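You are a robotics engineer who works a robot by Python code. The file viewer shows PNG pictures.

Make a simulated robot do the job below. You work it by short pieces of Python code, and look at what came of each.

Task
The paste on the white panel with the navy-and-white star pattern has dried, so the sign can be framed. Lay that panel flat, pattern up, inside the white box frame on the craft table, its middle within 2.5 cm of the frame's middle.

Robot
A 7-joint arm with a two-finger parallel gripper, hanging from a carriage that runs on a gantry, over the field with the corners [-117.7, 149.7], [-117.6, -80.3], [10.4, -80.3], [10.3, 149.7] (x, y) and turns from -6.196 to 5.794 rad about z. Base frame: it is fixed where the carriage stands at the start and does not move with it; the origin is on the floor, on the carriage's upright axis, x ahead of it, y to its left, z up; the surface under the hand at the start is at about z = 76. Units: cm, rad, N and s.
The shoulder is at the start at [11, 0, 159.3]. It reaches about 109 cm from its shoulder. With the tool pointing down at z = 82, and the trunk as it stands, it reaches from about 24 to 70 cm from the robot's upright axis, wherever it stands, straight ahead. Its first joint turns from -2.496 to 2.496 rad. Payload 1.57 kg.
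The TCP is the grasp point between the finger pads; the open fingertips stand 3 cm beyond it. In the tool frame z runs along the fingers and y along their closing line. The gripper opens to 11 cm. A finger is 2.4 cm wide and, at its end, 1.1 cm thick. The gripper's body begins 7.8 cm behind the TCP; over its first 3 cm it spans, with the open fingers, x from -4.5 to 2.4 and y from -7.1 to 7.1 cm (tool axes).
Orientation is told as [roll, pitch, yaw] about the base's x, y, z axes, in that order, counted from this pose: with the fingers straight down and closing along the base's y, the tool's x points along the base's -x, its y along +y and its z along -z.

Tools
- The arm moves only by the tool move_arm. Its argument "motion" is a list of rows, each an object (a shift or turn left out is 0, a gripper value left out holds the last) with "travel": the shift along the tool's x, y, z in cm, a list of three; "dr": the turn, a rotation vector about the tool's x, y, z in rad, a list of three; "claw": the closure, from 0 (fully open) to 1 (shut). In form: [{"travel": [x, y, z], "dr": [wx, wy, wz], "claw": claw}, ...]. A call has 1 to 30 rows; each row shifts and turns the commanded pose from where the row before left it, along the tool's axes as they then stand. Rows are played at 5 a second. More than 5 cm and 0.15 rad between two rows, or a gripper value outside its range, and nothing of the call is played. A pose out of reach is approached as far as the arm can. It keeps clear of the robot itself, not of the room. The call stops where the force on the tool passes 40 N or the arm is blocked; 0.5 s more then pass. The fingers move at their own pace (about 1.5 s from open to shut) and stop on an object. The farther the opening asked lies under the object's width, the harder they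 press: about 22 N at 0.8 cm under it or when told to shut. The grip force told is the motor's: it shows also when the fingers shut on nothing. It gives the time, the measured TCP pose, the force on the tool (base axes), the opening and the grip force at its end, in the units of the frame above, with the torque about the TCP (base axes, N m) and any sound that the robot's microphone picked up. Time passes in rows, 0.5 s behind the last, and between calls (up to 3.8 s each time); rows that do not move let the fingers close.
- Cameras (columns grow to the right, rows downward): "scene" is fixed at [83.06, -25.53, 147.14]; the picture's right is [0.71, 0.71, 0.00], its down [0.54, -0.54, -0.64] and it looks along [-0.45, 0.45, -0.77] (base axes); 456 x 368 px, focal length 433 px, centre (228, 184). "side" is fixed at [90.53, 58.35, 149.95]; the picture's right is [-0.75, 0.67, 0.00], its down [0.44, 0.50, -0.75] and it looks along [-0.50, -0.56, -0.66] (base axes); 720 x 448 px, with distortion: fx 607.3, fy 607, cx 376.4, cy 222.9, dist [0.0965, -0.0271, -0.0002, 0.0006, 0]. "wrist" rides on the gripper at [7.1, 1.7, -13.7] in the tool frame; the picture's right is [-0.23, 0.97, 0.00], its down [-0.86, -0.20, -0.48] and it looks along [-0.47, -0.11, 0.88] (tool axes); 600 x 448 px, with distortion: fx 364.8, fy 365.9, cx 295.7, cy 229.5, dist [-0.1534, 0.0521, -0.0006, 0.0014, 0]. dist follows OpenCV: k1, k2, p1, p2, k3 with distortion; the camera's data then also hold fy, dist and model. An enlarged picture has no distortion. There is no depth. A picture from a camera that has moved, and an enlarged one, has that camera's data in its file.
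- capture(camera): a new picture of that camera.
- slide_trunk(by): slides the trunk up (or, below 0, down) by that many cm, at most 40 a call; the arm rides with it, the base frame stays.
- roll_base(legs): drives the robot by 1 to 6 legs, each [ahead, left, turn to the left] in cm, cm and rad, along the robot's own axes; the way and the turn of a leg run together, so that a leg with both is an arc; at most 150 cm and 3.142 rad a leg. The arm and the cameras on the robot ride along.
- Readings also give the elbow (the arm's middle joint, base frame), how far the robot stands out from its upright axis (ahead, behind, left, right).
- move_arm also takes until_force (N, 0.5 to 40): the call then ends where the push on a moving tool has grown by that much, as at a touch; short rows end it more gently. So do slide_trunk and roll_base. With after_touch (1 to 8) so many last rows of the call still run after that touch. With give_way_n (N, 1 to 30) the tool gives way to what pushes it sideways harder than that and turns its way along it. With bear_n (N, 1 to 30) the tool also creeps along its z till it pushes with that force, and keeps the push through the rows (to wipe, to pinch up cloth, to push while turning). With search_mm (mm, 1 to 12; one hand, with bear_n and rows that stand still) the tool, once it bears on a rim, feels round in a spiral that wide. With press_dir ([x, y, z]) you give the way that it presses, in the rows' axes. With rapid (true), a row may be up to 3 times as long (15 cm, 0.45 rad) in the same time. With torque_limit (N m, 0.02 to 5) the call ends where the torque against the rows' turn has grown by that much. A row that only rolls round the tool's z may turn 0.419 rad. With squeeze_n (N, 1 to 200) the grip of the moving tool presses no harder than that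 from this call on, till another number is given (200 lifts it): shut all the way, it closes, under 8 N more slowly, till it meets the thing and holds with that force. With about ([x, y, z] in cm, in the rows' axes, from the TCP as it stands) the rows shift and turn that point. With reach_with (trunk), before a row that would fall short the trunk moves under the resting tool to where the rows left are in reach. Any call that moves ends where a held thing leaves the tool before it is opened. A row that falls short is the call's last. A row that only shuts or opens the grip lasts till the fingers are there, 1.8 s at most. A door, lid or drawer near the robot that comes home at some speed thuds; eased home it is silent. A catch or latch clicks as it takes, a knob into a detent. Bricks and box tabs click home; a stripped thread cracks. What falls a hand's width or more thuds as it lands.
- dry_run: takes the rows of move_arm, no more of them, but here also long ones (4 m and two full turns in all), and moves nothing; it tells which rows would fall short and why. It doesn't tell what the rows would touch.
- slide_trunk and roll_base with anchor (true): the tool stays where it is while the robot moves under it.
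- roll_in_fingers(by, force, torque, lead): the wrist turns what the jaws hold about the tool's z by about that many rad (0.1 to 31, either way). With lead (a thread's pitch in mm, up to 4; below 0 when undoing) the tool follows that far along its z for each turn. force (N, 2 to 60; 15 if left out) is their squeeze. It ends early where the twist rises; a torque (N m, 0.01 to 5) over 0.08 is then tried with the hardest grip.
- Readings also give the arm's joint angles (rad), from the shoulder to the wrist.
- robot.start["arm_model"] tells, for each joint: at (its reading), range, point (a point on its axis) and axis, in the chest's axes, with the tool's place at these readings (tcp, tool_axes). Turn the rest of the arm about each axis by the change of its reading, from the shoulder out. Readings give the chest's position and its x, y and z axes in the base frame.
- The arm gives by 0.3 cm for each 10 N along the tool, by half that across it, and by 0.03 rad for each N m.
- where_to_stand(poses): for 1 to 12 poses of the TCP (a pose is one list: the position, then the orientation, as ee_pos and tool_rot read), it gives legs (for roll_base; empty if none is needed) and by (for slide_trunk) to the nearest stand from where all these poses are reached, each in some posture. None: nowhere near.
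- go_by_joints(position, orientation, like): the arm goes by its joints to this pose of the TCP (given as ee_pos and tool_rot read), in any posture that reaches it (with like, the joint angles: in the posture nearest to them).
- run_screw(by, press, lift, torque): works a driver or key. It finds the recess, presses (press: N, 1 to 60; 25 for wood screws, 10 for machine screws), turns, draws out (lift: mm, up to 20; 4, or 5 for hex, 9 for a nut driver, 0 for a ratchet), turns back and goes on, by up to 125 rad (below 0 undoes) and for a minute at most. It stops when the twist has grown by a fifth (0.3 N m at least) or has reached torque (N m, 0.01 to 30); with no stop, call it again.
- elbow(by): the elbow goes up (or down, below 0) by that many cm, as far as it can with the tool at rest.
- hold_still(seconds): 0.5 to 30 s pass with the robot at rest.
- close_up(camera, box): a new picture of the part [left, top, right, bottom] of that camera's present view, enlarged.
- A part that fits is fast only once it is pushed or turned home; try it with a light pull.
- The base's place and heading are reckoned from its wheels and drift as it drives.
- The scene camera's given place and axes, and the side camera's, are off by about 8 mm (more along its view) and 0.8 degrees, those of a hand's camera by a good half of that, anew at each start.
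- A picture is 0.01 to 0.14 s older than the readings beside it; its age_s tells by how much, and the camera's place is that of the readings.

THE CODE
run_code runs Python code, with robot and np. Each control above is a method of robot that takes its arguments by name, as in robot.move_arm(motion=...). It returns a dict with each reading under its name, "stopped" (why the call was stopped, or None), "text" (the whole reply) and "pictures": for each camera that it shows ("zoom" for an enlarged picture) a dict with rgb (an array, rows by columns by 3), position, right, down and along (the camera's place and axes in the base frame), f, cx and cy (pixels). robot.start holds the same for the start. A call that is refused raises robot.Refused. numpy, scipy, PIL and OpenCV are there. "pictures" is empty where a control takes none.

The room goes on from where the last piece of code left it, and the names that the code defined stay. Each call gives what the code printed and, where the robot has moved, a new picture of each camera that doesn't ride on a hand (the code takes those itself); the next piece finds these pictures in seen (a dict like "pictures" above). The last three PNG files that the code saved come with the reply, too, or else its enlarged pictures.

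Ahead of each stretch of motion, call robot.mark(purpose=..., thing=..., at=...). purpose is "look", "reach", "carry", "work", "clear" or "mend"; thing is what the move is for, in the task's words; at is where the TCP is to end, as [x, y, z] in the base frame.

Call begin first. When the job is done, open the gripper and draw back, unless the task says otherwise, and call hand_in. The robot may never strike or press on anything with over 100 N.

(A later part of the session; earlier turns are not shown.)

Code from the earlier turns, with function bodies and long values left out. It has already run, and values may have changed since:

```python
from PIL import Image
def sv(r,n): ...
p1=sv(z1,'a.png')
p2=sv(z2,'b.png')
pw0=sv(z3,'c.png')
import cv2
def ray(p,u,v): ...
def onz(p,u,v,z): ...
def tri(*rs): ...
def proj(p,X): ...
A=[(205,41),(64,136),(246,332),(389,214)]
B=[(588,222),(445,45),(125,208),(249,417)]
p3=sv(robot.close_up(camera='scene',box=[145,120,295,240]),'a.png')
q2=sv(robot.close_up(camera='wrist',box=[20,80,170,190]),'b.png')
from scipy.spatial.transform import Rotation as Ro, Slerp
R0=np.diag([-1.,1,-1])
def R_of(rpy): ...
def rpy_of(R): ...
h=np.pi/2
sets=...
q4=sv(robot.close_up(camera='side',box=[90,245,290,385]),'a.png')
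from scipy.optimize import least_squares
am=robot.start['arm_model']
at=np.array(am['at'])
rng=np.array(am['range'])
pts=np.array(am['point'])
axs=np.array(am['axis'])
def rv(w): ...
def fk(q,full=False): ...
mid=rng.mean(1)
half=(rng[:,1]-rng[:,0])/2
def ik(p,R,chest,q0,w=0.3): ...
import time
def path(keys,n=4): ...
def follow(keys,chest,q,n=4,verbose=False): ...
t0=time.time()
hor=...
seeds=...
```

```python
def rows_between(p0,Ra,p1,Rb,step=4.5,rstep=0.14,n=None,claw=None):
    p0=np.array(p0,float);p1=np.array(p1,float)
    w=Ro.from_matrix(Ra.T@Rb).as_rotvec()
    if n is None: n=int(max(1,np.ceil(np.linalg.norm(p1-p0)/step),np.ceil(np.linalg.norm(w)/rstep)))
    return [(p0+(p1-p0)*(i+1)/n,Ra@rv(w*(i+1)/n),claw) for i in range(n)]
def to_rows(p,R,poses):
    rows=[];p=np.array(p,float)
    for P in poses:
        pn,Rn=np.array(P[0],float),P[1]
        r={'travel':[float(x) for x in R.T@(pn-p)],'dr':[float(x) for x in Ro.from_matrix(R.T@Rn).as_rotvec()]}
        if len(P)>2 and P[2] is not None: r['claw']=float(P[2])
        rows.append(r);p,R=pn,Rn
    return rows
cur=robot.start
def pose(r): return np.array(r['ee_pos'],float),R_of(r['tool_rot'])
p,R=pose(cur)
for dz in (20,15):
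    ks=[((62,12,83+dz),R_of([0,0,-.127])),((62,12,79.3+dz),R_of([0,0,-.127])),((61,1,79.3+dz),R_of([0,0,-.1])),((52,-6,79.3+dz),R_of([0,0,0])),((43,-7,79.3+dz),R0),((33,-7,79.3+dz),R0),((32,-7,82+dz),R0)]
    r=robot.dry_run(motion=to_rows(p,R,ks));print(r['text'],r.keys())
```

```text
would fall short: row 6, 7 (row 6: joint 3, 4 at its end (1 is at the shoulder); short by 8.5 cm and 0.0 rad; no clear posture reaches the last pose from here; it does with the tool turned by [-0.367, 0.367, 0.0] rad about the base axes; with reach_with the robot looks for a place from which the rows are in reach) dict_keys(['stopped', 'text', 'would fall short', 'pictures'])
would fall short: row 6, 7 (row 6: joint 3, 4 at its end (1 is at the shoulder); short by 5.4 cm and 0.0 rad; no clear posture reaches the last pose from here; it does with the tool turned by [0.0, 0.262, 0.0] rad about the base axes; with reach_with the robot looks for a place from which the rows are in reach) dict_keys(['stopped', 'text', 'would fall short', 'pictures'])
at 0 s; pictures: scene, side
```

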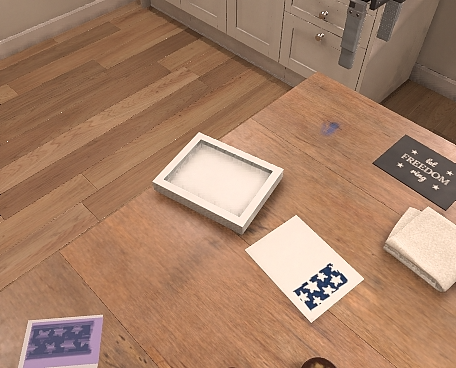

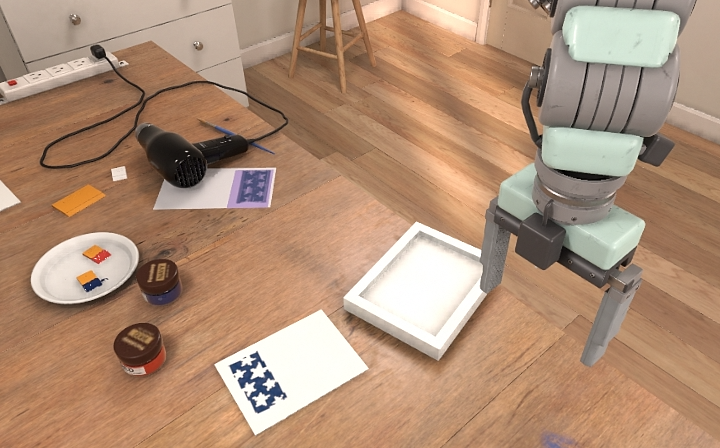

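```python
chest=np.array(cur['chest position'])
qA,e=ik(np.array([62.3,12.2,102.5]),R_of([0,0,-.127]),chest,mid+half*np.array([-.04,.61,.1,-.46,.03,-.56,0]))
print(qA,(qA-mid)/half,e)
for s in np.linspace(0,1,9):
    a,b=fk(at+(qA-at)*s);print(a+chest,rpy_of(b))
follow([[62.3,12.2,84.5,0,0,-.127],[62.3,12.2,79.3,0,0,-.127],[61,1,79.3,0,0,-.1],[52,-6,79.3,0,0,0],[49,-6,79.3,0,0,0]],chest-[0,0,18],qA,verbose=True);
```

```text
[-0.24  0.47  0.05 -0.07  0.02 -0.37  0.26] [-0.1   0.67  0.08 -0.53  0.01 -0.55  0.09] 0.000847701158583218
[ 52.1   40.06 104.85] [0. 0. 0.]
[ 55.68  38.21 102.82] [-0.07 -0.05  0.1 ]
[ 58.78  35.33 101.05] [-0.12 -0.07  0.18]
[61.28 31.58 99.75] [-0.16 -0.06  0.21]
[63.03 27.26 99.06] [-0.17 -0.04  0.21]
[63.94 22.78 99.04] [-0.16 -0.02  0.17]
[64.02 18.56 99.67] [-0.13 -0.01  0.1 ]
[ 63.4   14.96 100.85] [-0.07  0.    0.  ]
[ 62.3  12.2 102.5] [-0.    0.   -0.13]
   [62.3 12.2 79.3] [-0.15  0.57  0.24 -0.43  0.04 -0.56  0.06] 0.0 elbow [ 49.49  11.56 119.83]
   [61.   1.  79.3] [-0.12  0.58  0.4  -0.49  0.06 -0.53 -0.06] 0.0 elbow [ 49.86   4.03 120.72]
   [52.  -6.  79.3] [-0.1   0.61  0.59 -0.72  0.09 -0.36 -0.22] 0.0 elbow [ 48.1   -2.94 123.5 ]
   [49.  -6.  79.3] [-0.1   0.62  0.64 -0.79  0.11 -0.3  -0.27] 0.0 elbow [ 47.38  -4.33 123.96]
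at 0 s; pictures: none, as the robot has not moved
```

```python
robot.mark(purpose='reach',thing='white panel with the star pattern',at=[62.3,12.2,79.3])
cur=robot.go_by_joints(position=[62.3,12.2,102.5],orientation=[0,0,-.127],like=[float(x) for x in qA]);print(cur['text'])
pw1=sv(robot.capture(camera='wrist'),'a.png');c1=cur
if cur['stopped'] is None:
    cur=robot.slide_trunk(by=-18);print(cur['text'])
    pw2=sv(robot.capture(camera='wrist'),'b.png');c2=cur
```

```text
time_s: 4.3
ee_pos: [62.24, 12.17, 102.64]
tool_rot: [0.0, 0.0, -0.128]
force: [0.1, 0.3, -0.1]
torque: [0.02, -0.01, 0.0]
opening: 10.99
grip_force: 0.0
joint angles: [-0.71, 0.185, 0.539, 0.361, 1.016, -0.686, 0.712]
elbow: [44.38, 0.46, 126.22]
trunk travel left (down, up): [-52.6, 6.9]
robot x, y, heading: [0.46, 0.25, -0.006]
stands out: [69.0, 14.0, 19.4, 10.7]
chest position: [-0.02, -0.0, 150.9]
chest axes: [[1.0, 0.0, 0.0001], [0.0, 1.0, 0.0], [-0.0001, 0.0, 1.0]]
a.png {'position': array([ 55.29,  14.78, 116.28]), 'right': array([ 0.35,  0.94, -0.  ]), 'down': array([ 0.82, -0.31,  0.48]), 'along': array([ 0.45, -0.17, -0.88]), 'f': 364.8, 'cx': 295.7, 'cy': 229.5, 'fy': 365.9, 'dist': array([-0.15,  0.05, -0.  ,  0.  ,  0.  ]), 'model': 'radial', 'age_s': 0.035} (448, 600, 3)
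time_s: 7.0
ee_pos: [62.42, 12.16, 84.63]
tool_rot: [0.0, -0.005, -0.129]
force: [0.8, 0.2, -0.5]
torque: [0.0, 0.09, -0.01]
opening: 10.99
grip_force: 0.0
joint angles: [-0.707, 0.183, 0.534, 0.361, 1.005, -0.686, 0.71]
elbow: [44.27, 0.37, 108.54]
trunk travel left (down, up): [-34.6, 24.9]
robot x, y, heading: [0.46, 0.25, -0.006]
stands out: [69.1, 14.0, 19.4, 10.7]
chest position: [0.08, 0.05, 133.12]
chest axes: [[1.0, 0.0001, 0.0006], [-0.0001, 1.0, 0.0], [-0.0006, 0.0, 1.0]]
b.png {'position': array([55.4 , 14.8 , 98.25]), 'right': array([0.35, 0.94, 0.  ]), 'down': array([ 0.82, -0.31,  0.48]), 'along': array([ 0.45, -0.17, -0.88]), 'f': 364.8, 'cx': 295.7, 'cy': 229.5, 'fy': 365.9, 'dist': array([-0.15,  0.05, -0.  ,  0.  ,  0.  ]), 'model': 'radial', 'age_s': 0.042} (448, 600, 3)
at 7 s; pictures: scene, side, a.png, b.png
```

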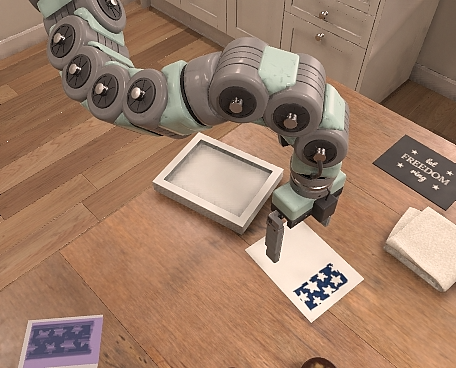

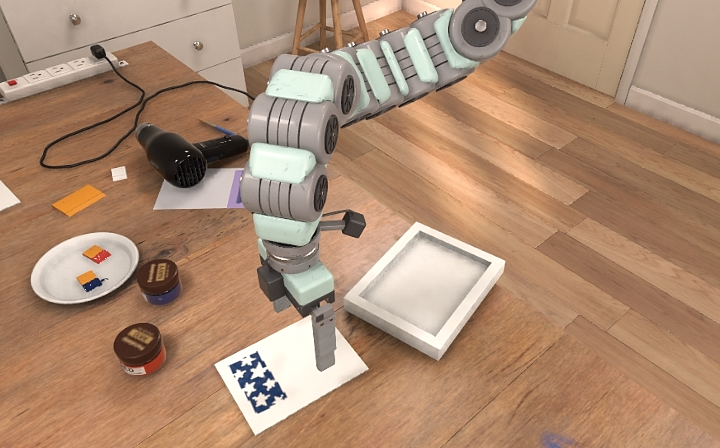

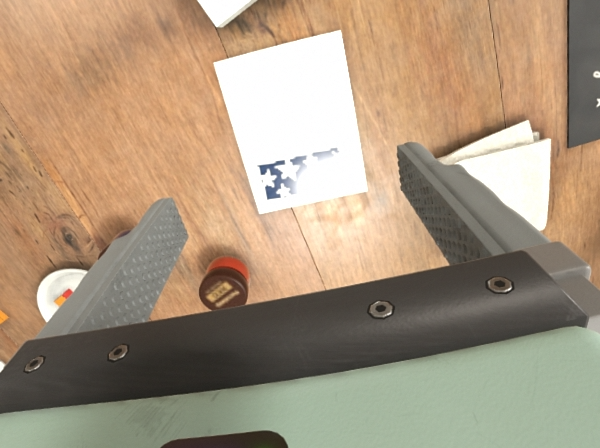

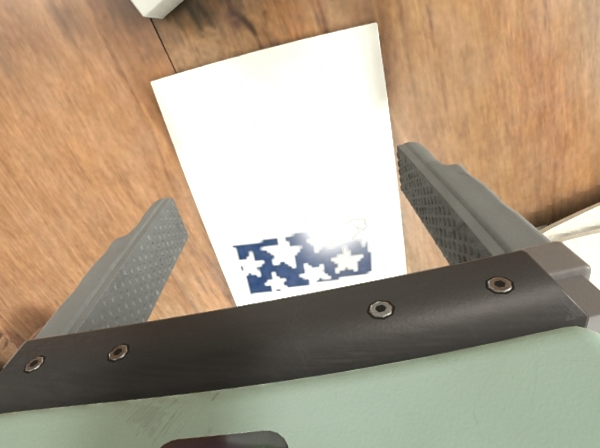

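```python
a,b=fk(np.array(cur['joint angles']));print(a+cur['chest position'],rpy_of(b))
for uv1,uv2 in [((214,62),(151,82)),((341,30),(377,22))]:
    print(tri(ray(pw1,*uv1),ray(pw2,*uv2)),onz(pw1,*uv1,76.3),onz(pw2,*uv2,76.3))
print(tri(ray(pw0,54,194),ray(pw1,214,62),ray(pw2,151,82)),tri(ray(pw0,144,183),ray(pw1,341,30),ray(pw2,377,22)))
for uv in [(259,214),(367,191)]: print(onz(pw1,*uv,76.3))
p,R=pose(cur)
ks=[((62.3,12,79.3),R_of([0,0,-.127])),((61,1,79.3),R_of([0,0,-.1])),((52,-6,79.3),R_of([0,0,0])),((47,-7,79.3),R0),((43,-7,79.3),R0)]
print(robot.dry_run(motion=to_rows(p,R,ks))['text'])
p7=sv(robot.close_up(camera='side',box=[335,215,515,365]),'a.png')
```

```text
[59.09 15.84 82.93] [-0.    0.   -0.13]
(array([54.45,  6.07, 76.2 ]), [np.float64(0.07660247667335165), np.float64(0.07660247667336641)]) [54.37  6.1  76.3 ] [54.53  6.1  76.3 ]
(array([56.14, 19.25, 76.35]), [np.float64(0.026473185355603952), np.float64(0.026473185355606197)]) [56.12 19.26 76.3 ] [56.17 19.26 76.3 ]
(array([54.49,  6.15, 76.39]), [np.float64(0.07502462865504858), np.float64(0.11480140590209634), np.float64(0.04366148676171184)]) (array([56.17, 19.24, 76.48]), [np.float64(0.061359027210463095), np.float64(0.05423958451777299), np.float64(0.02016636308808759)])
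[72.11  3.69 76.3 ]
[73.79 16.9  76.3 ]
every row is in reach
a.png {'position': array([ 90.53,  58.35, 149.95]), 'right': array([-0.75,  0.67,  0.  ]), 'down': array([ 0.44,  0.5 , -0.75]), 'along': array([-0.5 , -0.56, -0.66]), 'f': 1830.9, 'cx': 214.5, 'cy': 23.7, 'age_s': 0.022} (450, 720, 3)
at 7 s; pictures: scene, side, a.png
```

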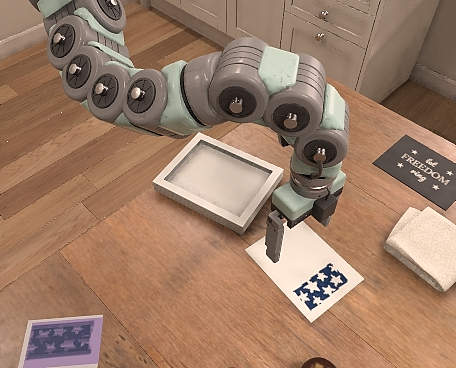

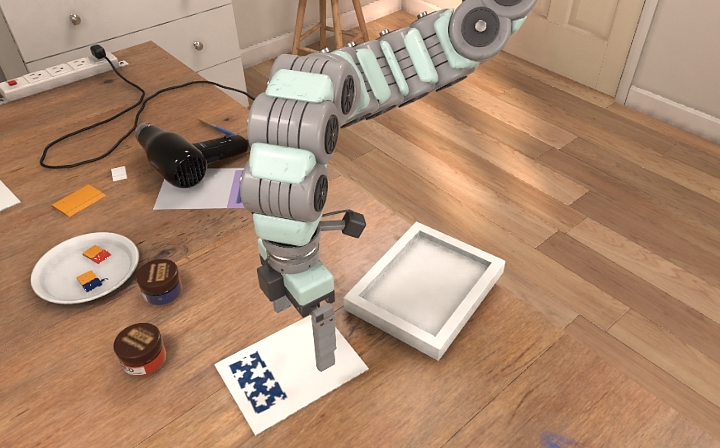

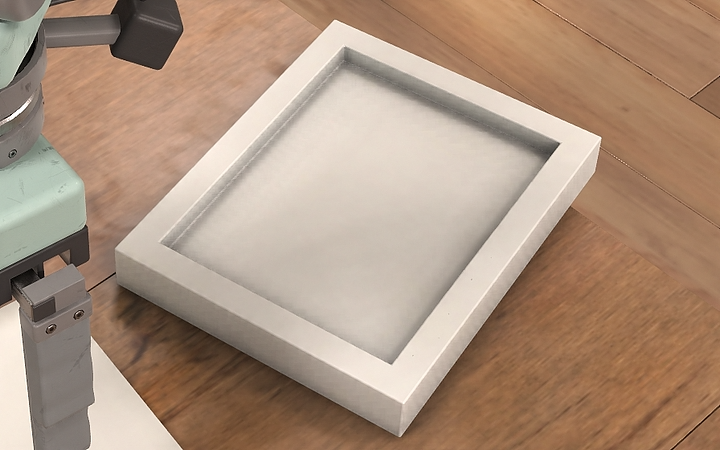

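```python
p,R=pose(cur)
Rs=R_of([0,0,-.13])
P=rows_between(p,R,(62.5,11.9,80.0),Rs,n=4,claw=.32)+rows_between((62.5,11.9,80.0),Rs,(62.5,11.9,78.4),Rs,n=16)
cur=robot.move_arm(motion=to_rows(p,R,P),until_force=3);print(cur['text'])
pw3=sv(robot.capture(camera='wrist'),'a.png');c3=cur
```

```text
time_s: 11.2
ee_pos: [62.43, 12.0, 79.35]
tool_rot: [-0.002, 0.001, -0.13]
force: [-0.1, -0.7, 0.0]
torque: [0.02, 0.0, 0.0]
opening: 7.5
grip_force: 0.1
joint angles: [-0.75, 0.166, 0.51, 0.33, 0.923, -0.642, 0.649]
elbow: [43.51, 1.11, 105.37]
joints allow a turn about the tool's z of: [2.269, -3.491]
trunk travel left (down, up): [-34.9, 24.6]
robot x, y, heading: [0.46, 0.25, -0.006]
stands out: [69.1, 14.0, 18.2, 10.7]
chest position: [0.06, -0.01, 132.93]
chest axes: [[1.0, 0.0, 0.0], [0.0, 1.0, 0.0], [0.0, 0.0, 1.0]]
stopped in row 13: the force on the tool changed by as much as was asked; the commanded pose now lies on the row's line, as far along as the tool got
a.png {'position': array([55.42, 14.51, 92.97]), 'right': array([ 0.35,  0.94, -0.  ]), 'down': array([ 0.82, -0.31,  0.48]), 'along': array([ 0.45, -0.17, -0.88]), 'f': 364.8, 'cx': 295.7, 'cy': 229.5, 'fy': 365.9, 'dist': array([-0.15,  0.05, -0.  ,  0.  ,  0.  ]), 'model': 'radial', 'age_s': 0.037} (448, 600, 3)
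at 11 s; pictures: scene, side, a.png
```

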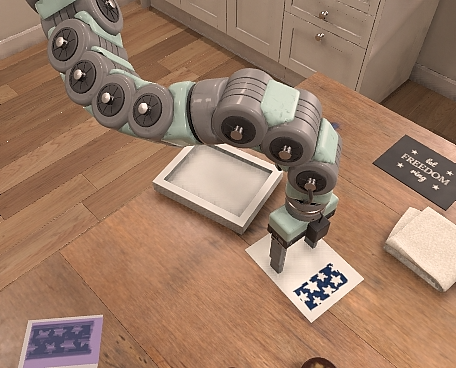

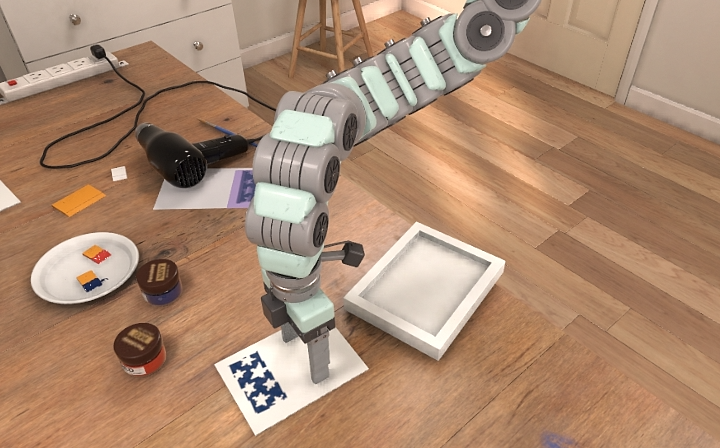

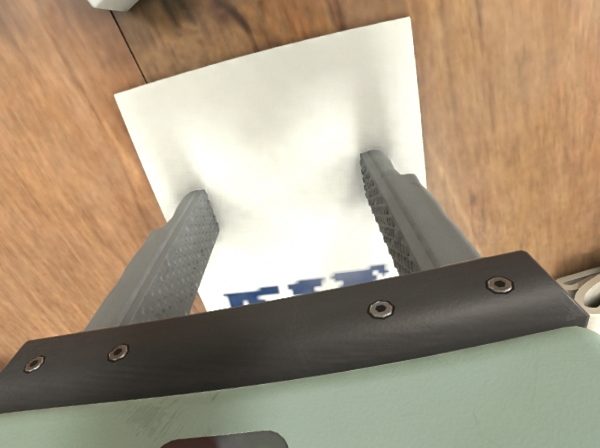

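```python
from scipy.interpolate import CubicSpline
robot.mark(purpose='work',thing='white panel with the star pattern',at=[33.2,-6.5,79.3])
p,R=pose(cur);R=R_of([0,0,-.13])
z=p[2]
W=np.array([[p[0],p[1],-.13],[62.3,6,-.13],[61.3,1.7,-.115],[59.5,-.9,-.095],[57,-3,-.07],[53,-5.3,-.03],[48,-6.5,0]])
s=np.r_[0,np.cumsum(np.linalg.norm(np.diff(W[:,:2],axis=0),axis=1))];cs=CubicSpline(s,W)
def sp(u): 
    a=cs(u);return (np.array([a[0],a[1],z]),R_of([0,0,a[2]]))
P=[sp(0)]*3+[sp(u) for u in np.r_[.3,np.linspace(1,s[2],10)]]
cur=robot.move_arm(motion=to_rows(p,R,P),bear_n=6);print(cur['text'])
pw4=sv(robot.capture(camera='wrist'),'a.png');c4=cur
```

```text
time_s: 14.6
ee_pos: [61.44, 1.75, 79.27]
tool_rot: [0.0, 0.002, -0.111]
force: [0.7, 1.4, 5.1]
torque: [0.03, -0.03, 0.09]
opening: 7.49
grip_force: 0.1
joint angles: [-0.541, 0.136, 0.55, 0.36, 1.054, -0.639, 0.527]
elbow: [41.27, -7.21, 105.65]
joints allow a turn about the tool's z of: [2.443, -3.491]
trunk travel left (down, up): [-34.9, 24.6]
robot x, y, heading: [0.46, 0.25, -0.006]
stands out: [67.9, 14.0, 11.6, 15.2]
chest position: [0.09, -0.0, 132.93]
chest axes: [[1.0, 0.0, 0.0003], [0.0, 1.0, 0.0001], [-0.0003, -0.0001, 1.0]]
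a.png {'position': array([54.45,  4.25, 93.06]), 'right': array([ 0.34,  0.94, -0.  ]), 'down': array([ 0.83, -0.29,  0.48]), 'along': array([ 0.45, -0.16, -0.88]), 'f': 364.8, 'cx': 295.7, 'cy': 229.5, 'fy': 365.9, 'dist': array([-0.15,  0.05, -0.  ,  0.  ,  0.  ]), 'model': 'radial', 'age_s': 0.016} (448, 600, 3)
at 15 s; pictures: scene, side, a.png
```

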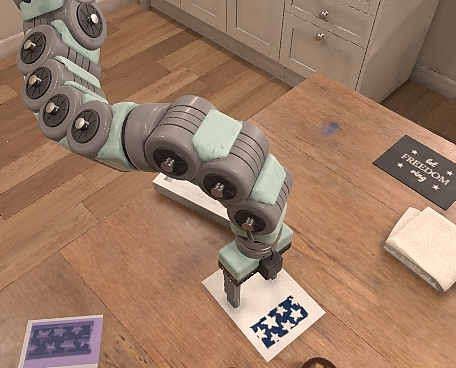

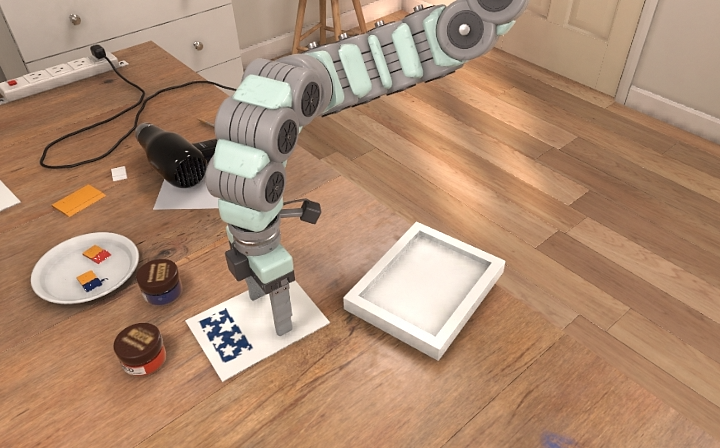

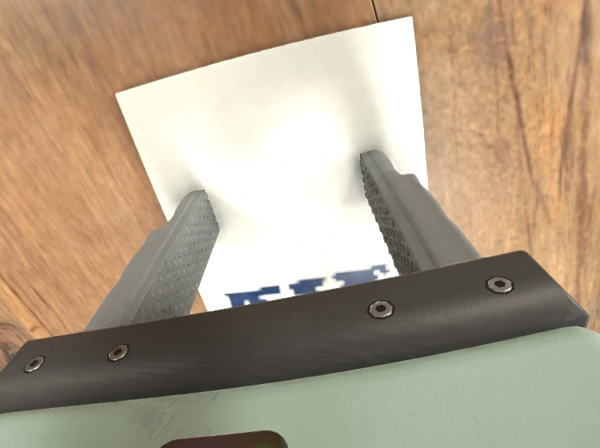

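```python
p,R=sp(s[2])
W2=np.array([[62.3,6,-.13],[61.3,1.7,-.115],[59.5,-.9,-.085],[57,-3.1,-.05],[54.3,-5,-.015],[52,-6,0]])
s2=np.r_[0,np.cumsum(np.linalg.norm(np.diff(W2[:,:2],axis=0),axis=1))];cs=CubicSpline(s2,W2)
P=[sp(u) for u in np.linspace(s2[1],s2[-1],11)[1:]]
cur=robot.move_arm(motion=to_rows(p,R,P),bear_n=6);print(cur['text'])
pw5=sv(robot.capture(camera='wrist'),'a.png');c5=cur
```

```text
time_s: 17.0
ee_pos: [52.09, -6.07, 79.2]
tool_rot: [0.0, 0.001, 0.001]
force: [0.9, 0.5, 4.9]
torque: [0.03, -0.09, 0.0]
opening: 7.51
grip_force: 0.5
joint angles: [-0.134, 0.07, 0.606, 0.485, 1.311, -0.632, 0.499]
elbow: [33.22, -16.67, 105.83]
joints allow a turn about the tool's z of: [2.443, -3.491]
trunk travel left (down, up): [-34.9, 24.6]
robot x, y, heading: [0.46, 0.25, -0.006]
stands out: [58.9, 14.0, 11.6, 24.2]
chest position: [0.1, -0.0, 132.93]
chest axes: [[1.0, 0.0001, 0.0005], [-0.0001, 1.0, 0.0001], [-0.0005, -0.0001, 1.0]]
a.png {'position': array([45.03, -4.51, 92.98]), 'right': array([ 0.23,  0.97, -0.  ]), 'down': array([ 0.86, -0.2 ,  0.48]), 'along': array([ 0.46, -0.11, -0.88]), 'f': 364.8, 'cx': 295.7, 'cy': 229.5, 'fy': 365.9, 'dist': array([-0.15,  0.05, -0.  ,  0.  ,  0.  ]), 'model': 'radial', 'age_s': 0.047} (448, 600, 3)
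at 17 s; pictures: scene, side, a.png
```

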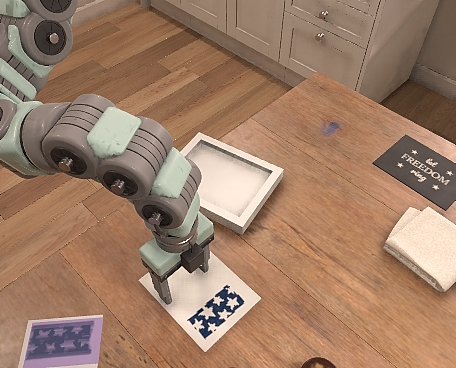

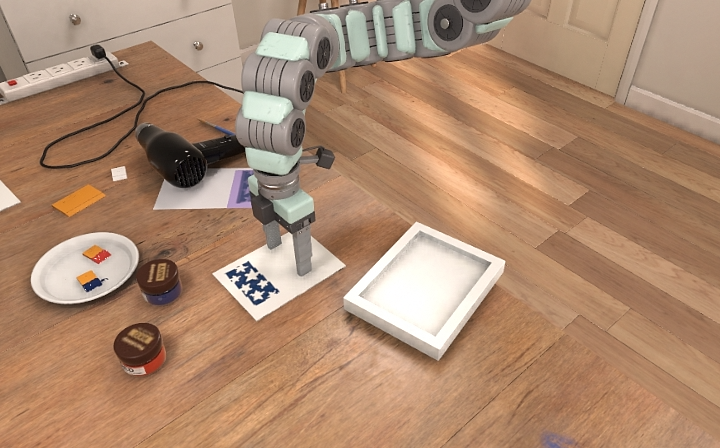

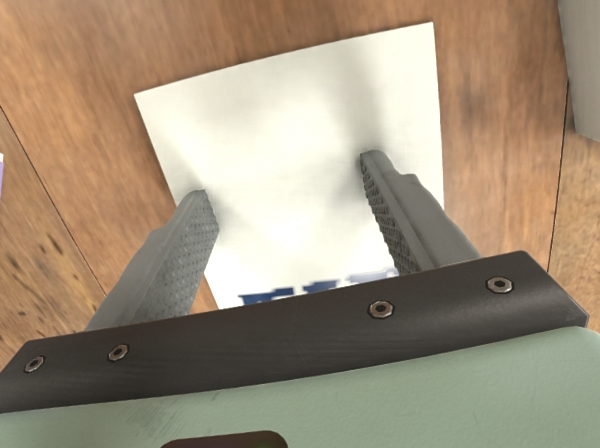

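```python
from scipy.ndimage import map_coordinates, gaussian_filter
def undist(p):
    if 'dist' not in p: return p
    K=np.array([[p['f'],0,p['cx']],[0,p['fy'],p['cy']],[0,0,1]])
    K2=K.copy();K2[0,2]+=60;K2[1,2]+=60
    m=cv2.initUndistortRectifyMap(K,np.array(p['dist']),None,K2,(p['rgb'].shape[1]+120,p['rgb'].shape[0]+120),cv2.CV_32FC1)
    q={k:v for k,v in p.items() if k!='dist'};q['rgb']=cv2.remap(p['rgb'],*m,cv2.INTER_LINEAR);q['cx']+=60;q['cy']+=60
    return q
def fitedge(img,a,b,wd=3,lo=.08,hi=.92):
    a=np.array(a,float);b=np.array(b,float);d=(b-a)/np.linalg.norm(b-a);n=np.array([-d[1],d[0]])
    ts=np.arange(-wd,wd+.01,.25);pp=[]
    G=[gaussian_filter(img[...,c].astype(float),.7) for c in range(3)]
    for u in np.linspace(lo,hi,40):
        X=a+(b-a)*u+ts[:,None]*n
        g=sum(np.gradient(map_coordinates(Gc,[X[:,1],X[:,0]],order=1))**2 for Gc in G)
        k=g.argmax();m=(np.abs(ts-ts[k])<=1.25)
        pp.append(a+(b-a)*u+n*(g[m]@ts[m])/(g[m].sum()+1e-9))
    l=cv2.fitLine(np.array(pp,np.float32),cv2.DIST_L1,0,.01,.01).ravel()
    return np.cross([l[2],l[3],1],[l[2]+l[0]*100,l[3]+l[1]*100,1])
def quad(p,c,wd=3):
    L=[fitedge(p['rgb'],c[i],c[(i+1)%4],wd) for i in range(4)]
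    o=[np.cross(L[i-1],L[i]) for i in range(4)];return np.array([x[:2]/x[2] for x in o])
# corner order: near-left, near-right, far-right, far-left
SG=np.array([[-1,1],[-1,-1],[1,-1],[1,1]])
def rect(x,y,th,L,Wd,z):
    c,s_=np.cos(th),np.sin(th);M=np.array([[c,-s_],[s_,c]])
    return np.c_[(SG*[L/2,Wd/2])@M.T+[x,y],np.full(4,z)]
obs=[]
def add(cam,p,obj,uvs,sig=.7):
    for i,uv in enumerate(uvs):
        if uv is not None: obs.append((cam,p,obj,i,np.array(uv,float),sig))
add('scene',p1,'P0',quad(p1,A,2));add('side',p2,'P0',quad(p2,B,2))
add('wrist',pw0,'P0',[(144,183),(54,194),None,(177,294)],1)
add('wrist',pw1,'P0',[(341,30),(214,62),(259,214),(367,191)],1)
add('wrist',pw2,'P0',[(377,22),(151,82)],1.5);add('wrist',pw3,'P0',[(409,16),(114,94)],2)
add('scene',p3,'FO',quad(p3,[(164,39),(23,188),(297,324),(421,151)]))
add('scene',p3,'FI',quad(p3,[(170,60),(57,182),(287,297),(389,157)]))
add('side',p7,'FO',quad(p7,[(601,136),(336,19),(115,248),(403,402)]))
add('side',p7,'FI',quad(p7,[(561,142),(345,46),(160,242),(392,365)]))
add('scene',p3,'FB',[None,None,(296,351),(418,177)],1.5);add('side',p7,'FB',[None,None,(117,283),(400,437)],1.5)
add('wrist',q2,'FO',[None,None,(118,384),(526,148)],3);add('wrist',q2,'FI',[None,None,(118,320),(446,123)],3)
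def corr(cam,p,x):
    k={'scene':0,'side':6,'wrist':12}[cam];M=np.c_[p['right'],p['down'],p['along']]
    q=dict(p);q['position']=p['position']+M@x[k:k+3];M2=M@rv(x[k+3:k+6])
    q['right'],q['down'],q['along']=M2.T;return q
def objs(x):
    return {'P0':rect(*x[18:23],76.3),'FO':rect(*x[23:28],x[30]),'FI':rect(*x[23:26],x[28],x[29],x[30]),'FB':rect(*x[23:28],76.0)}
pri=np.r_[[.5,.5,.9],[.01]*3,[.5,.5,.9],[.01]*3,[.3,.3,.5],[.006]*3]
def res(x):
    O=objs(x);return np.r_[np.concatenate([(proj(corr(c,p,x),O[o][i])-uv)/sg for c,p,o,i,uv,sg in obs]),x[:18]/pri]
x0=np.r_[np.zeros(18),64.2,11.6,-.13,17.8,13.3,39.8,14.3,.24,21.4,17,18.2,13.9,78.8]
sol=least_squares(res,x0);X=sol.x
np.set_printoptions(precision=3,suppress=True)
print(X[:18].reshape(3,6),X[18:23],X[23:],np.sqrt(np.mean(sol.fun**2)))
print(objs(X)['FO'])
print('panel now',[onz(corr('wrist',pw5,X),*uv,76.3) for uv in [(433,21),(134,95)]])
e1=sv(robot.close_up(camera='side',box=[320,160,440,240]),'a.png')
e2=sv(robot.close_up(camera='scene',box=[0,180,150,300]),'b.png')
e3=sv(robot.close_up(camera='side',box=[200,225,360,325]),'c.png')
```

```text
[[-0.256  0.064  0.421 -0.006 -0.005  0.   ]
 [ 0.123 -0.261  0.651 -0.002  0.006  0.003]
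 [ 0.234  0.138  0.272 -0.     0.     0.001]] [64.417 11.663 -0.13  17.697 13.197] [39.626 14.226  0.235 21.473 17.063 18.189 13.772 78.76 ] 0.39787343751248205
[[27.198 20.022 78.76 ]
 [31.172  3.428 78.76 ]
 [52.055  8.429 78.76 ]
 [48.081 25.023 78.76 ]]
panel now [array([45.821,  1.378, 76.3  ]), array([ 45.762, -11.878,  76.3  ])]
a.png {'position': array([ 90.53,  58.35, 149.95]), 'right': array([-0.746,  0.666,  0.   ]), 'down': array([ 0.442,  0.496, -0.747]), 'along': array([-0.498, -0.558, -0.664]), 'f': 3417.5, 'cx': 339.6, 'cy': 353.8, 'age_s': 0.027} (450, 720, 3)
b.png {'position': array([ 83.06, -25.53, 147.14]), 'right': array([0.708, 0.707, 0.   ]), 'down': array([ 0.542, -0.543, -0.642]), 'along': array([-0.453,  0.454, -0.767]), 'f': 1316.2, 'cx': 693.1, 'cy': 13.8, 'age_s': 0.014} (368, 456, 3)
c.png {'position': array([ 90.53,  58.35, 149.95]), 'right': array([-0.746,  0.666,  0.   ]), 'down': array([ 0.442,  0.496, -0.747]), 'along': array([-0.498, -0.558, -0.664]), 'f': 2739.6, 'cx': 791.7, 'cy': -9.7, 'age_s': 0.027} (450, 720, 3)
at 17 s; pictures: a.png, b.png, c.png
```

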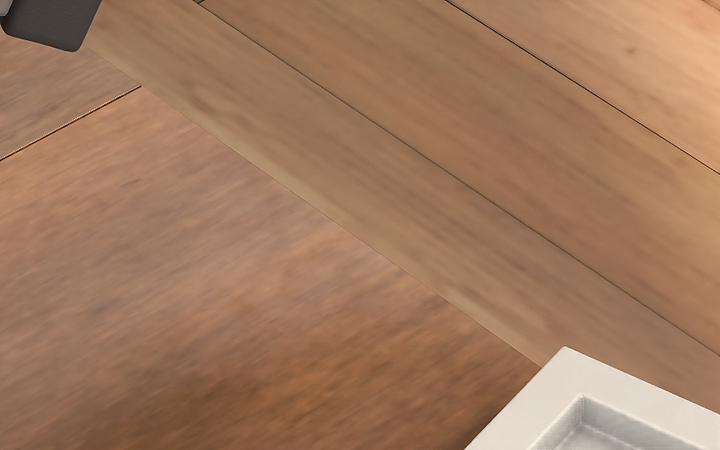

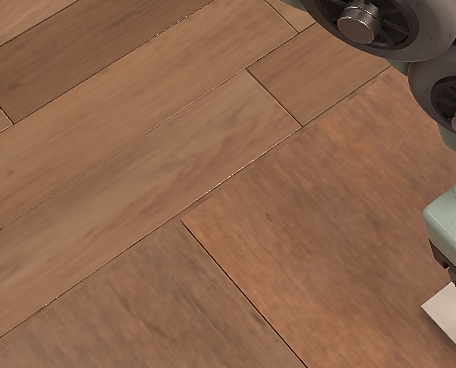

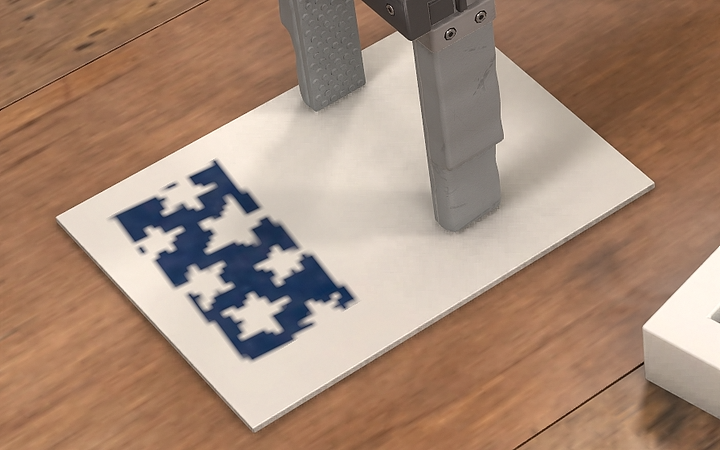

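```python
E=[onz(corr('side',e1,X),*uv,76) for uv in [(142,86),(540,368)]]+[onz(corr('scene',e2,X),181,220,76)];print(E)
xe=np.mean([e[0] for e in E]);d=(xe-3.7)-45.8;print(xe,d)
assert -20.2<d<-18
cur=robot.roll_base(legs=[[float(d),-0.6,0]],until_force=15);print(cur['text'])
pw6=sv(robot.capture(camera='wrist'),'a.png');c6=cur
```

```text
[array([ 30.223, -18.528,  76.   ]), array([30.231,  1.585, 76.   ]), array([ 30.376, -18.532,  76.   ])]
30.276713664050863 -19.223286335949133
time_s: 21.2
ee_pos: [33.14, -6.66, 79.37]
tool_rot: [0.0, 0.003, 0.001]
force: [0.3, -0.6, 5.7]
torque: [0.06, -0.05, 0.0]
opening: 7.5
grip_force: 0.0
joint angles: [-0.134, 0.07, 0.606, 0.485, 1.311, -0.632, 0.499]
elbow: [14.03, -17.03, 106.07]
trunk travel left (down, up): [-34.9, 24.6]
robot x, y, heading: [-19.17, -0.19, 0.001]
stands out: [58.9, 14.0, 11.6, 24.2]
chest position: [-18.87, -0.53, 133.05]
chest axes: [[1.0, -0.0008, 0.0004], [0.0008, 1.0, 0.0], [-0.0004, 0.0, 1.0]]
a.png {'position': array([25.97, -5.06, 92.88]), 'right': array([ 0.229,  0.973, -0.002]), 'down': array([ 0.856, -0.2  ,  0.477]), 'along': array([ 0.464, -0.111, -0.879]), 'f': 364.8, 'cx': 295.7, 'cy': 229.5, 'fy': 365.9, 'dist': array([-0.153,  0.052, -0.001,  0.001,  0.   ]), 'model': 'radial', 'age_s': 0.038} (448, 600, 3)
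at 21 s; pictures: scene, side, a.png
```

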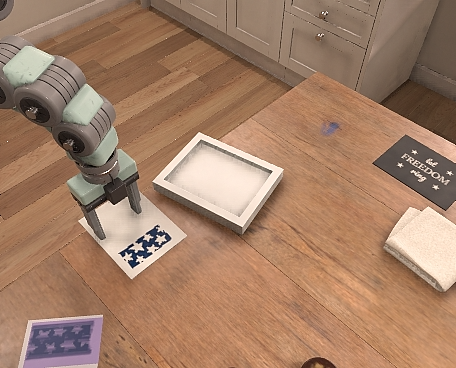

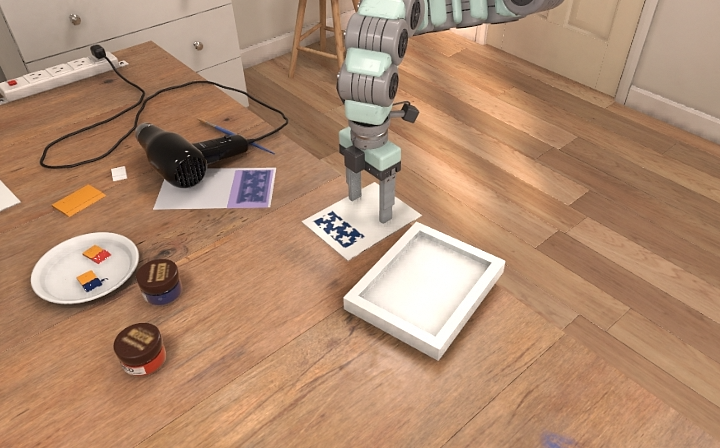

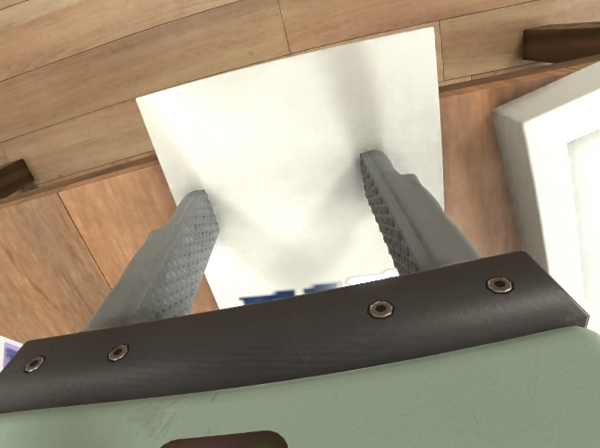

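```python
w=corr('wrist',pw6,X)
print('panel',[onz(w,*uv,76.3) for uv in [(433,27),(136,99)]],'edge',[onz(w,*uv,76.) for uv in [(159,163),(441,97),(58,192)]])
p,R=pose(cur)
RH=R_of([h,0,-h]);RH2=R_of([-h,0,h])
def Rhor(pitch,yaw,up=True):
    return rv([0,0,yaw])@rv([0,pitch,0])@(RH if up else RH2)
def dr(ks,off=(0,0,0)):
    return robot.dry_run(motion=to_rows(p,R,[(np.array(a)-off,b) for a,b in ks]))['text']
for up in (True,False):
  for off in [(0,0,0),(-10,0,0),(-20,0,0),(-30,0,0),(-20,0,-10),(-30,0,-10),(-15,10,0)]:
    ks=[(np.array([33,-6.6,83])+off,R),((20,-6,76.15),Rhor(0,0,up)),((26.8,-6,76.15),Rhor(0,0,up)),((26.8,-6,83),Rhor(0,0,up)),((30.5,12,81),Rhor(.2,.235,up)),((27,11,82),Rhor(.5,.235,up))]
    print(up,off,dr(ks,off))
Image.fromarray(pw6['rgb']).resize((1200,896)).save('a.png')
```

```text
panel [array([27.001,  0.741, 76.3  ]), array([ 26.868, -12.391,  76.3  ])] edge [array([ 30.008, -12.626,  76.   ]), array([30.005,  0.939, 76.   ]), array([ 30.06 , -18.677,  76.   ])]
True (0, 0, 0) every row is in reach
True (-10, 0, 0) every row is in reach
True (-20, 0, 0) every row is in reach
True (-30, 0, 0) every row is in reach
True (-20, 0, -10) every row is in reach
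True (-30, 0, -10) every row is in reach
True (-15, 10, 0) every row is in reach
False (0, 0, 0) would fall short: row 2, 3, 4, 5, 6 (row 2: joint 3, 4 at its end (1 is at the shoulder); short by 12.0 cm and 1.71 rad; another posture of the arm reaches the last pose; with reach_with the robot looks for a place from which the rows are in reach)
False (-10, 0, 0) would fall short: row 2, 3, 4, 5, 6 (row 2: joint 3, 4 at its end (1 is at the shoulder); short by 5.7 cm and 1.588 rad; another posture of the arm reaches the last pose; with reach_with the robot looks for a place from which the rows are in reach)
False (-20, 0, 0) every row is in reach
False (-30, 0, 0) every row is in reach
False (-20, 0, -10) would fall short: row 2, 3, 4, 5 (row 2: joint 3, 4 at its end (1 is at the shoulder); short by 5.4 cm and 1.501 rad; another posture of the arm reaches the last pose; with reach_with the robot looks for a place from which the rows are in reach)
False (-30, 0, -10) every row is in reach
False (-15, 10, 0) every row is in reach
at 21 s; pictures: scene, side, a.png
```

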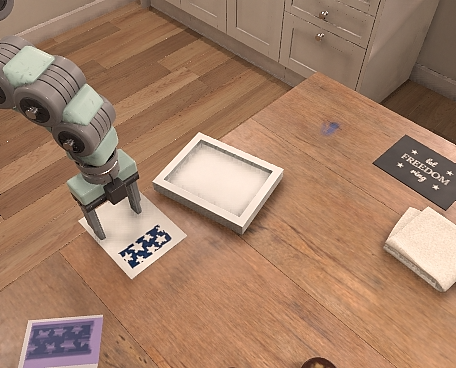

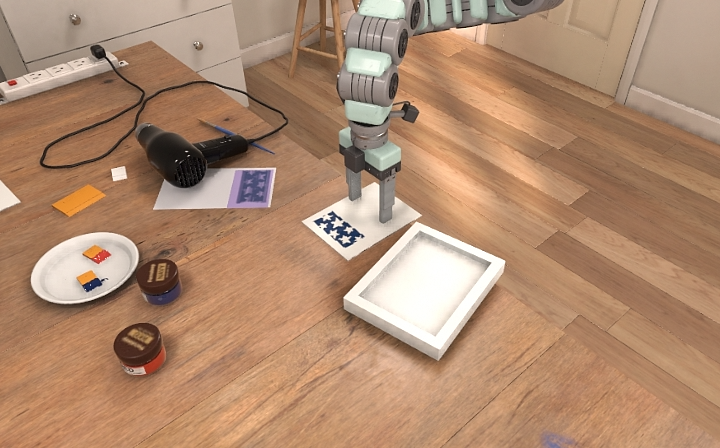

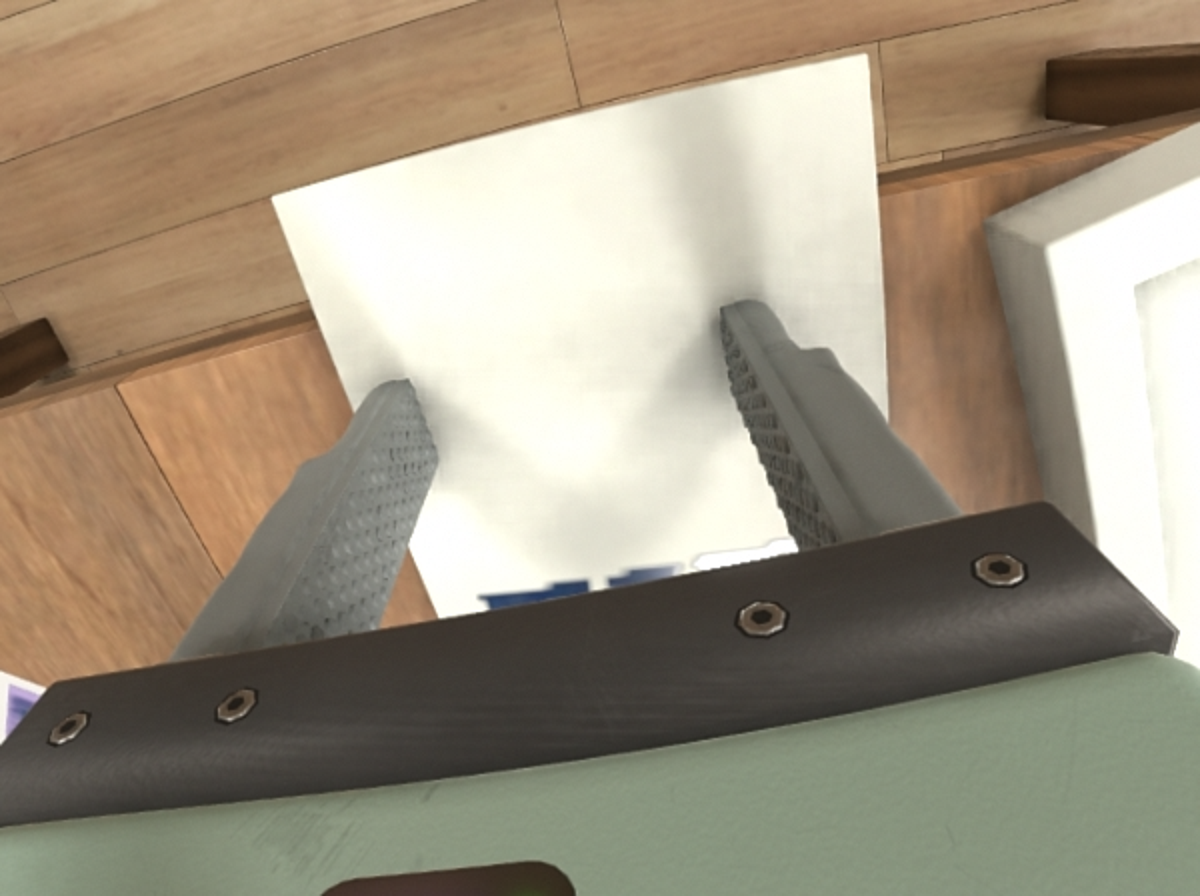

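```python
p,R=pose(cur)
Rg=Rhor(0,-0.008)
P=[(p+[-.3,0,0],R),(p+[-.6,0,0],R),(p+[-.6,0,.3],R),(p+[-.7,0,1.5],R)]
a0=P[-1][0];a3=np.array([21.0,-5.83,76.15]);a1=a0+[-2,0,5];a2=a3+[-3,0,10]
wv=Ro.from_matrix(R.T@Rg).as_rotvec();N=18
for i in range(1,N+1):
    u=i/N;v=.75*u+.25*(3*u*u-2*u**3)
    P.append(((1-u)**3*a0+3*u*(1-u)**2*a1+3*u*u*(1-u)*a2+u**3*a3,R@rv(wv*v),.74))
for q in P[4:]:
    T=np.array([q[0]+q[1]@[sx*1.2,sy*5,3] for sx in(-1,1) for sy in(-1,1)]+[q[0]+q[1]@[sx,sy*7.1,-7.8] for sx in(-4.5,2.4) for sy in(-1,1)])
    print(q[0],np.maximum(26.2-T[:,0],T[:,2]-76.3).min().round(1),end=' | ')
rows=to_rows(p,R,P)
ext=[((25.8,-5.83,76.15),Rg),((25.8,-5.83,84),Rg),((29,11.8,85),Rhor(.15,.235)),((30.5,12,80),Rhor(.17,.235)),((27,11,82),Rhor(.55,.235)),((24,10,90),Rhor(.55,.235))]
t=robot.dry_run(motion=to_rows(p,R,P+ext))['text'];print(t)
if t.startswith('every'):
    robot.mark(purpose='reach',thing='white panel with the star pattern',at=[25.8,-5.83,76.15])
    cur=robot.move_arm(motion=rows);print(cur['text'])
    pw7=sv(robot.capture(camera='wrist'),'a.png');c7=cur
    g1=sv(robot.close_up(camera='side',box=[295,140,495,265]),'b.png')
    g2=sv(robot.close_up(camera='scene',box=[40,150,200,280]),'c.png')
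```

```text
[32.014 -6.653 81.659] 2.0 | [31.422 -6.632 82.354] 2.4 | [30.69  -6.599 82.951] 2.6 | [29.844 -6.555 83.443] 2.8 | [28.911 -6.503 83.825] 2.8 | [27.919 -6.445 84.091] 2.8 | [26.892 -6.381 84.235] 2.6 | [25.859 -6.314 84.252] 2.4 | [24.845 -6.245 84.135] 2.1 | [23.878 -6.176 83.88 ] 2.5 | [22.983 -6.109 83.48 ] 2.0 | [22.188 -6.045 82.929] 2.4 | [21.519 -5.987 82.223] 2.8 | [21.003 -5.935 81.355] 3.1 | [20.667 -5.891 80.319] 3.2 | [20.536 -5.858 79.11 ] 3.1 | [20.639 -5.837 77.722] 2.8 | [21.   -5.83 76.15] 2.2 | would fall short: row 10, 11, 12, 13, 14, 15, 16, 17, 27, 28 (row 10: joint 3, 4 at its end (1 is at the shoulder); short by 0.7 cm and 0.07 rad; the last pose is in reach with the trunk moved by 10.0 cm; with reach_with the robot looks for a place from which the rows are in reach)
at 21 s; pictures: scene, side
```

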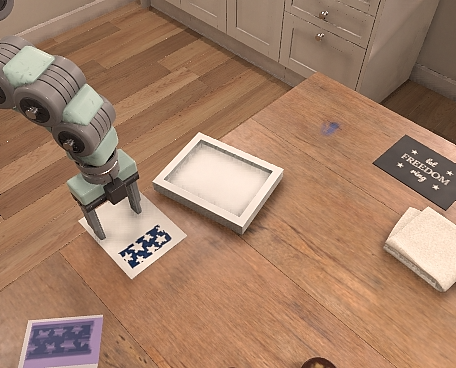

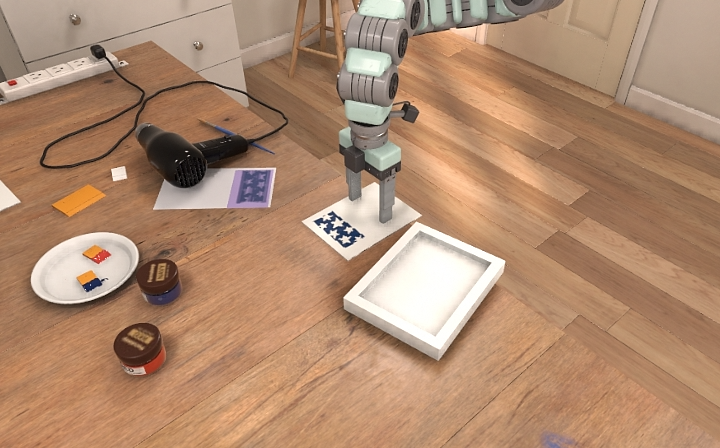

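```python
for off in [(-12,0,0),(-12,0,3),(-14,0,3),(-18,0,3)]:
    st=np.array([32.5+off[0],-6.6,82.3])
    ks=[(st,R),((21,-5.83,76.15),Rg)]+ext
    print(off,dr(ks,off))
```

```text
(-12, 0, 0) would fall short: row 8 (row 8: joint 4 at its end (1 is at the shoulder); short by 3.7 cm and 0.0 rad; the last pose is in reach with the trunk moved by 5.0 cm; with reach_with the robot looks for a place from which the rows are in reach)
(-12, 0, 3) would fall short: row 8 (row 8: joint 4 at its end (1 is at the shoulder); short by 0.8 cm and 0.0 rad; the last pose is in reach with the trunk moved by 5.0 cm; with reach_with the robot looks for a place from which the rows are in reach)
(-14, 0, 3) every row is in reach
(-18, 0, 3) every row is in reach
at 21 s; pictures: scene, side
```

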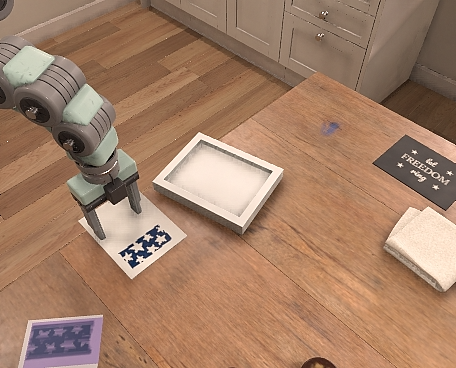

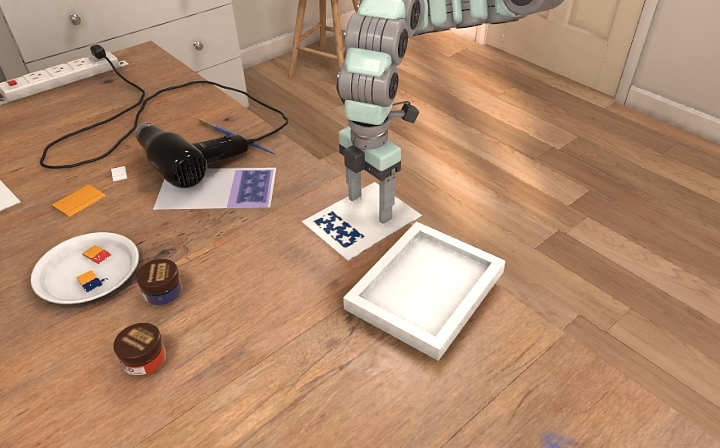

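```python
robot.mark(purpose='reach',thing='white panel with the star pattern',at=[26.3,-5.83,76.15])
cur=robot.slide_trunk(by=3);print(cur['ee_pos'],cur['force'],cur['stopped'])
assert cur['ee_pos'][2]>81.5
cur=robot.roll_base(legs=[[-15,0,0]]);print(cur['ee_pos'],cur['force'],cur['stopped'])
p,R=pose(cur)
P=rows_between(p,R,(21.5,-5.83,76.15),Rg,n=16,claw=.74)
t=robot.dry_run(motion=to_rows(p,R,P+ext))['text'];print(t)
if t.startswith('every'):
    cur=robot.move_arm(motion=to_rows(p,R,P));print(cur['text'])
    pw7=sv(robot.capture(camera='wrist'),'a.png');c7=cur
    g1=sv(robot.close_up(camera='side',box=[295,140,495,265]),'b.png')
    g2=sv(robot.close_up(camera='scene',box=[40,150,200,280]),'c.png')
```

```text
[33.15, -6.62, 82.17] [0.4, 0.7, 0.6] None
[17.84, -6.66, 82.39] [0.1, -0.1, -0.5] None
every row is in reach
time_s: 27.5
ee_pos: [21.64, -5.98, 76.04]
tool_rot: [1.571, 0.002, -1.58]
force: [-0.6, -0.3, 0.7]
torque: [0.0, 0.01, -0.03]
opening: 2.88
grip_force: 0.1
joint angles: [0.749, -0.105, -0.101, 0.318, 1.963, -0.29, -0.841]
elbow: [-21.04, 4.36, 86.86]
joints allow a turn about the tool's z of: [4.189, -2.269]
trunk travel left (down, up): [-37.9, 21.6]
robot x, y, heading: [-34.34, -0.66, -0.003]
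stands out: [58.8, 14.0, 15.5, 11.6]
chest position: [-34.18, -0.52, 136.03]
chest axes: [[1.0, -0.0009, -0.0001], [0.0009, 1.0, -0.0001], [0.0001, 0.0001, 1.0]]
a.png {'position': array([ 7.82,  1.49, 77.73]), 'right': array([-0.003, -0.229,  0.974]), 'down': array([-0.488, -0.85 , -0.201]), 'along': array([ 0.873, -0.475, -0.11 ]), 'f': 364.8, 'cx': 295.7, 'cy': 229.5, 'fy': 365.9, 'dist': array([-0.153,  0.052, -0.001,  0.001,  0.   ]), 'model': 'radial', 'age_s': 0.044} (448, 600, 3)
b.png {'position': array([ 90.53,  58.35, 149.95]), 'right': array([-0.746,  0.666,  0.   ]), 'down': array([ 0.442,  0.496, -0.747]), 'along': array([-0.498, -0.558, -0.664]), 'f': 2188.4, 'cx': 293.4, 'cy': 298.1, 'age_s': 0.024} (450, 720, 3)
c.png {'position': array([ 83.06, -25.53, 147.14]), 'right': array([0.708, 0.707, 0.   ]), 'down': array([ 0.542, -0.543, -0.642]), 'along': array([-0.453,  0.454, -0.767]), 'f': 1225.6, 'cx': 533.7, 'cy': 96.2, 'age_s': 0.045} (368, 456, 3)
at 28 s; pictures: scene, side, a.png, b.png, c.png
```

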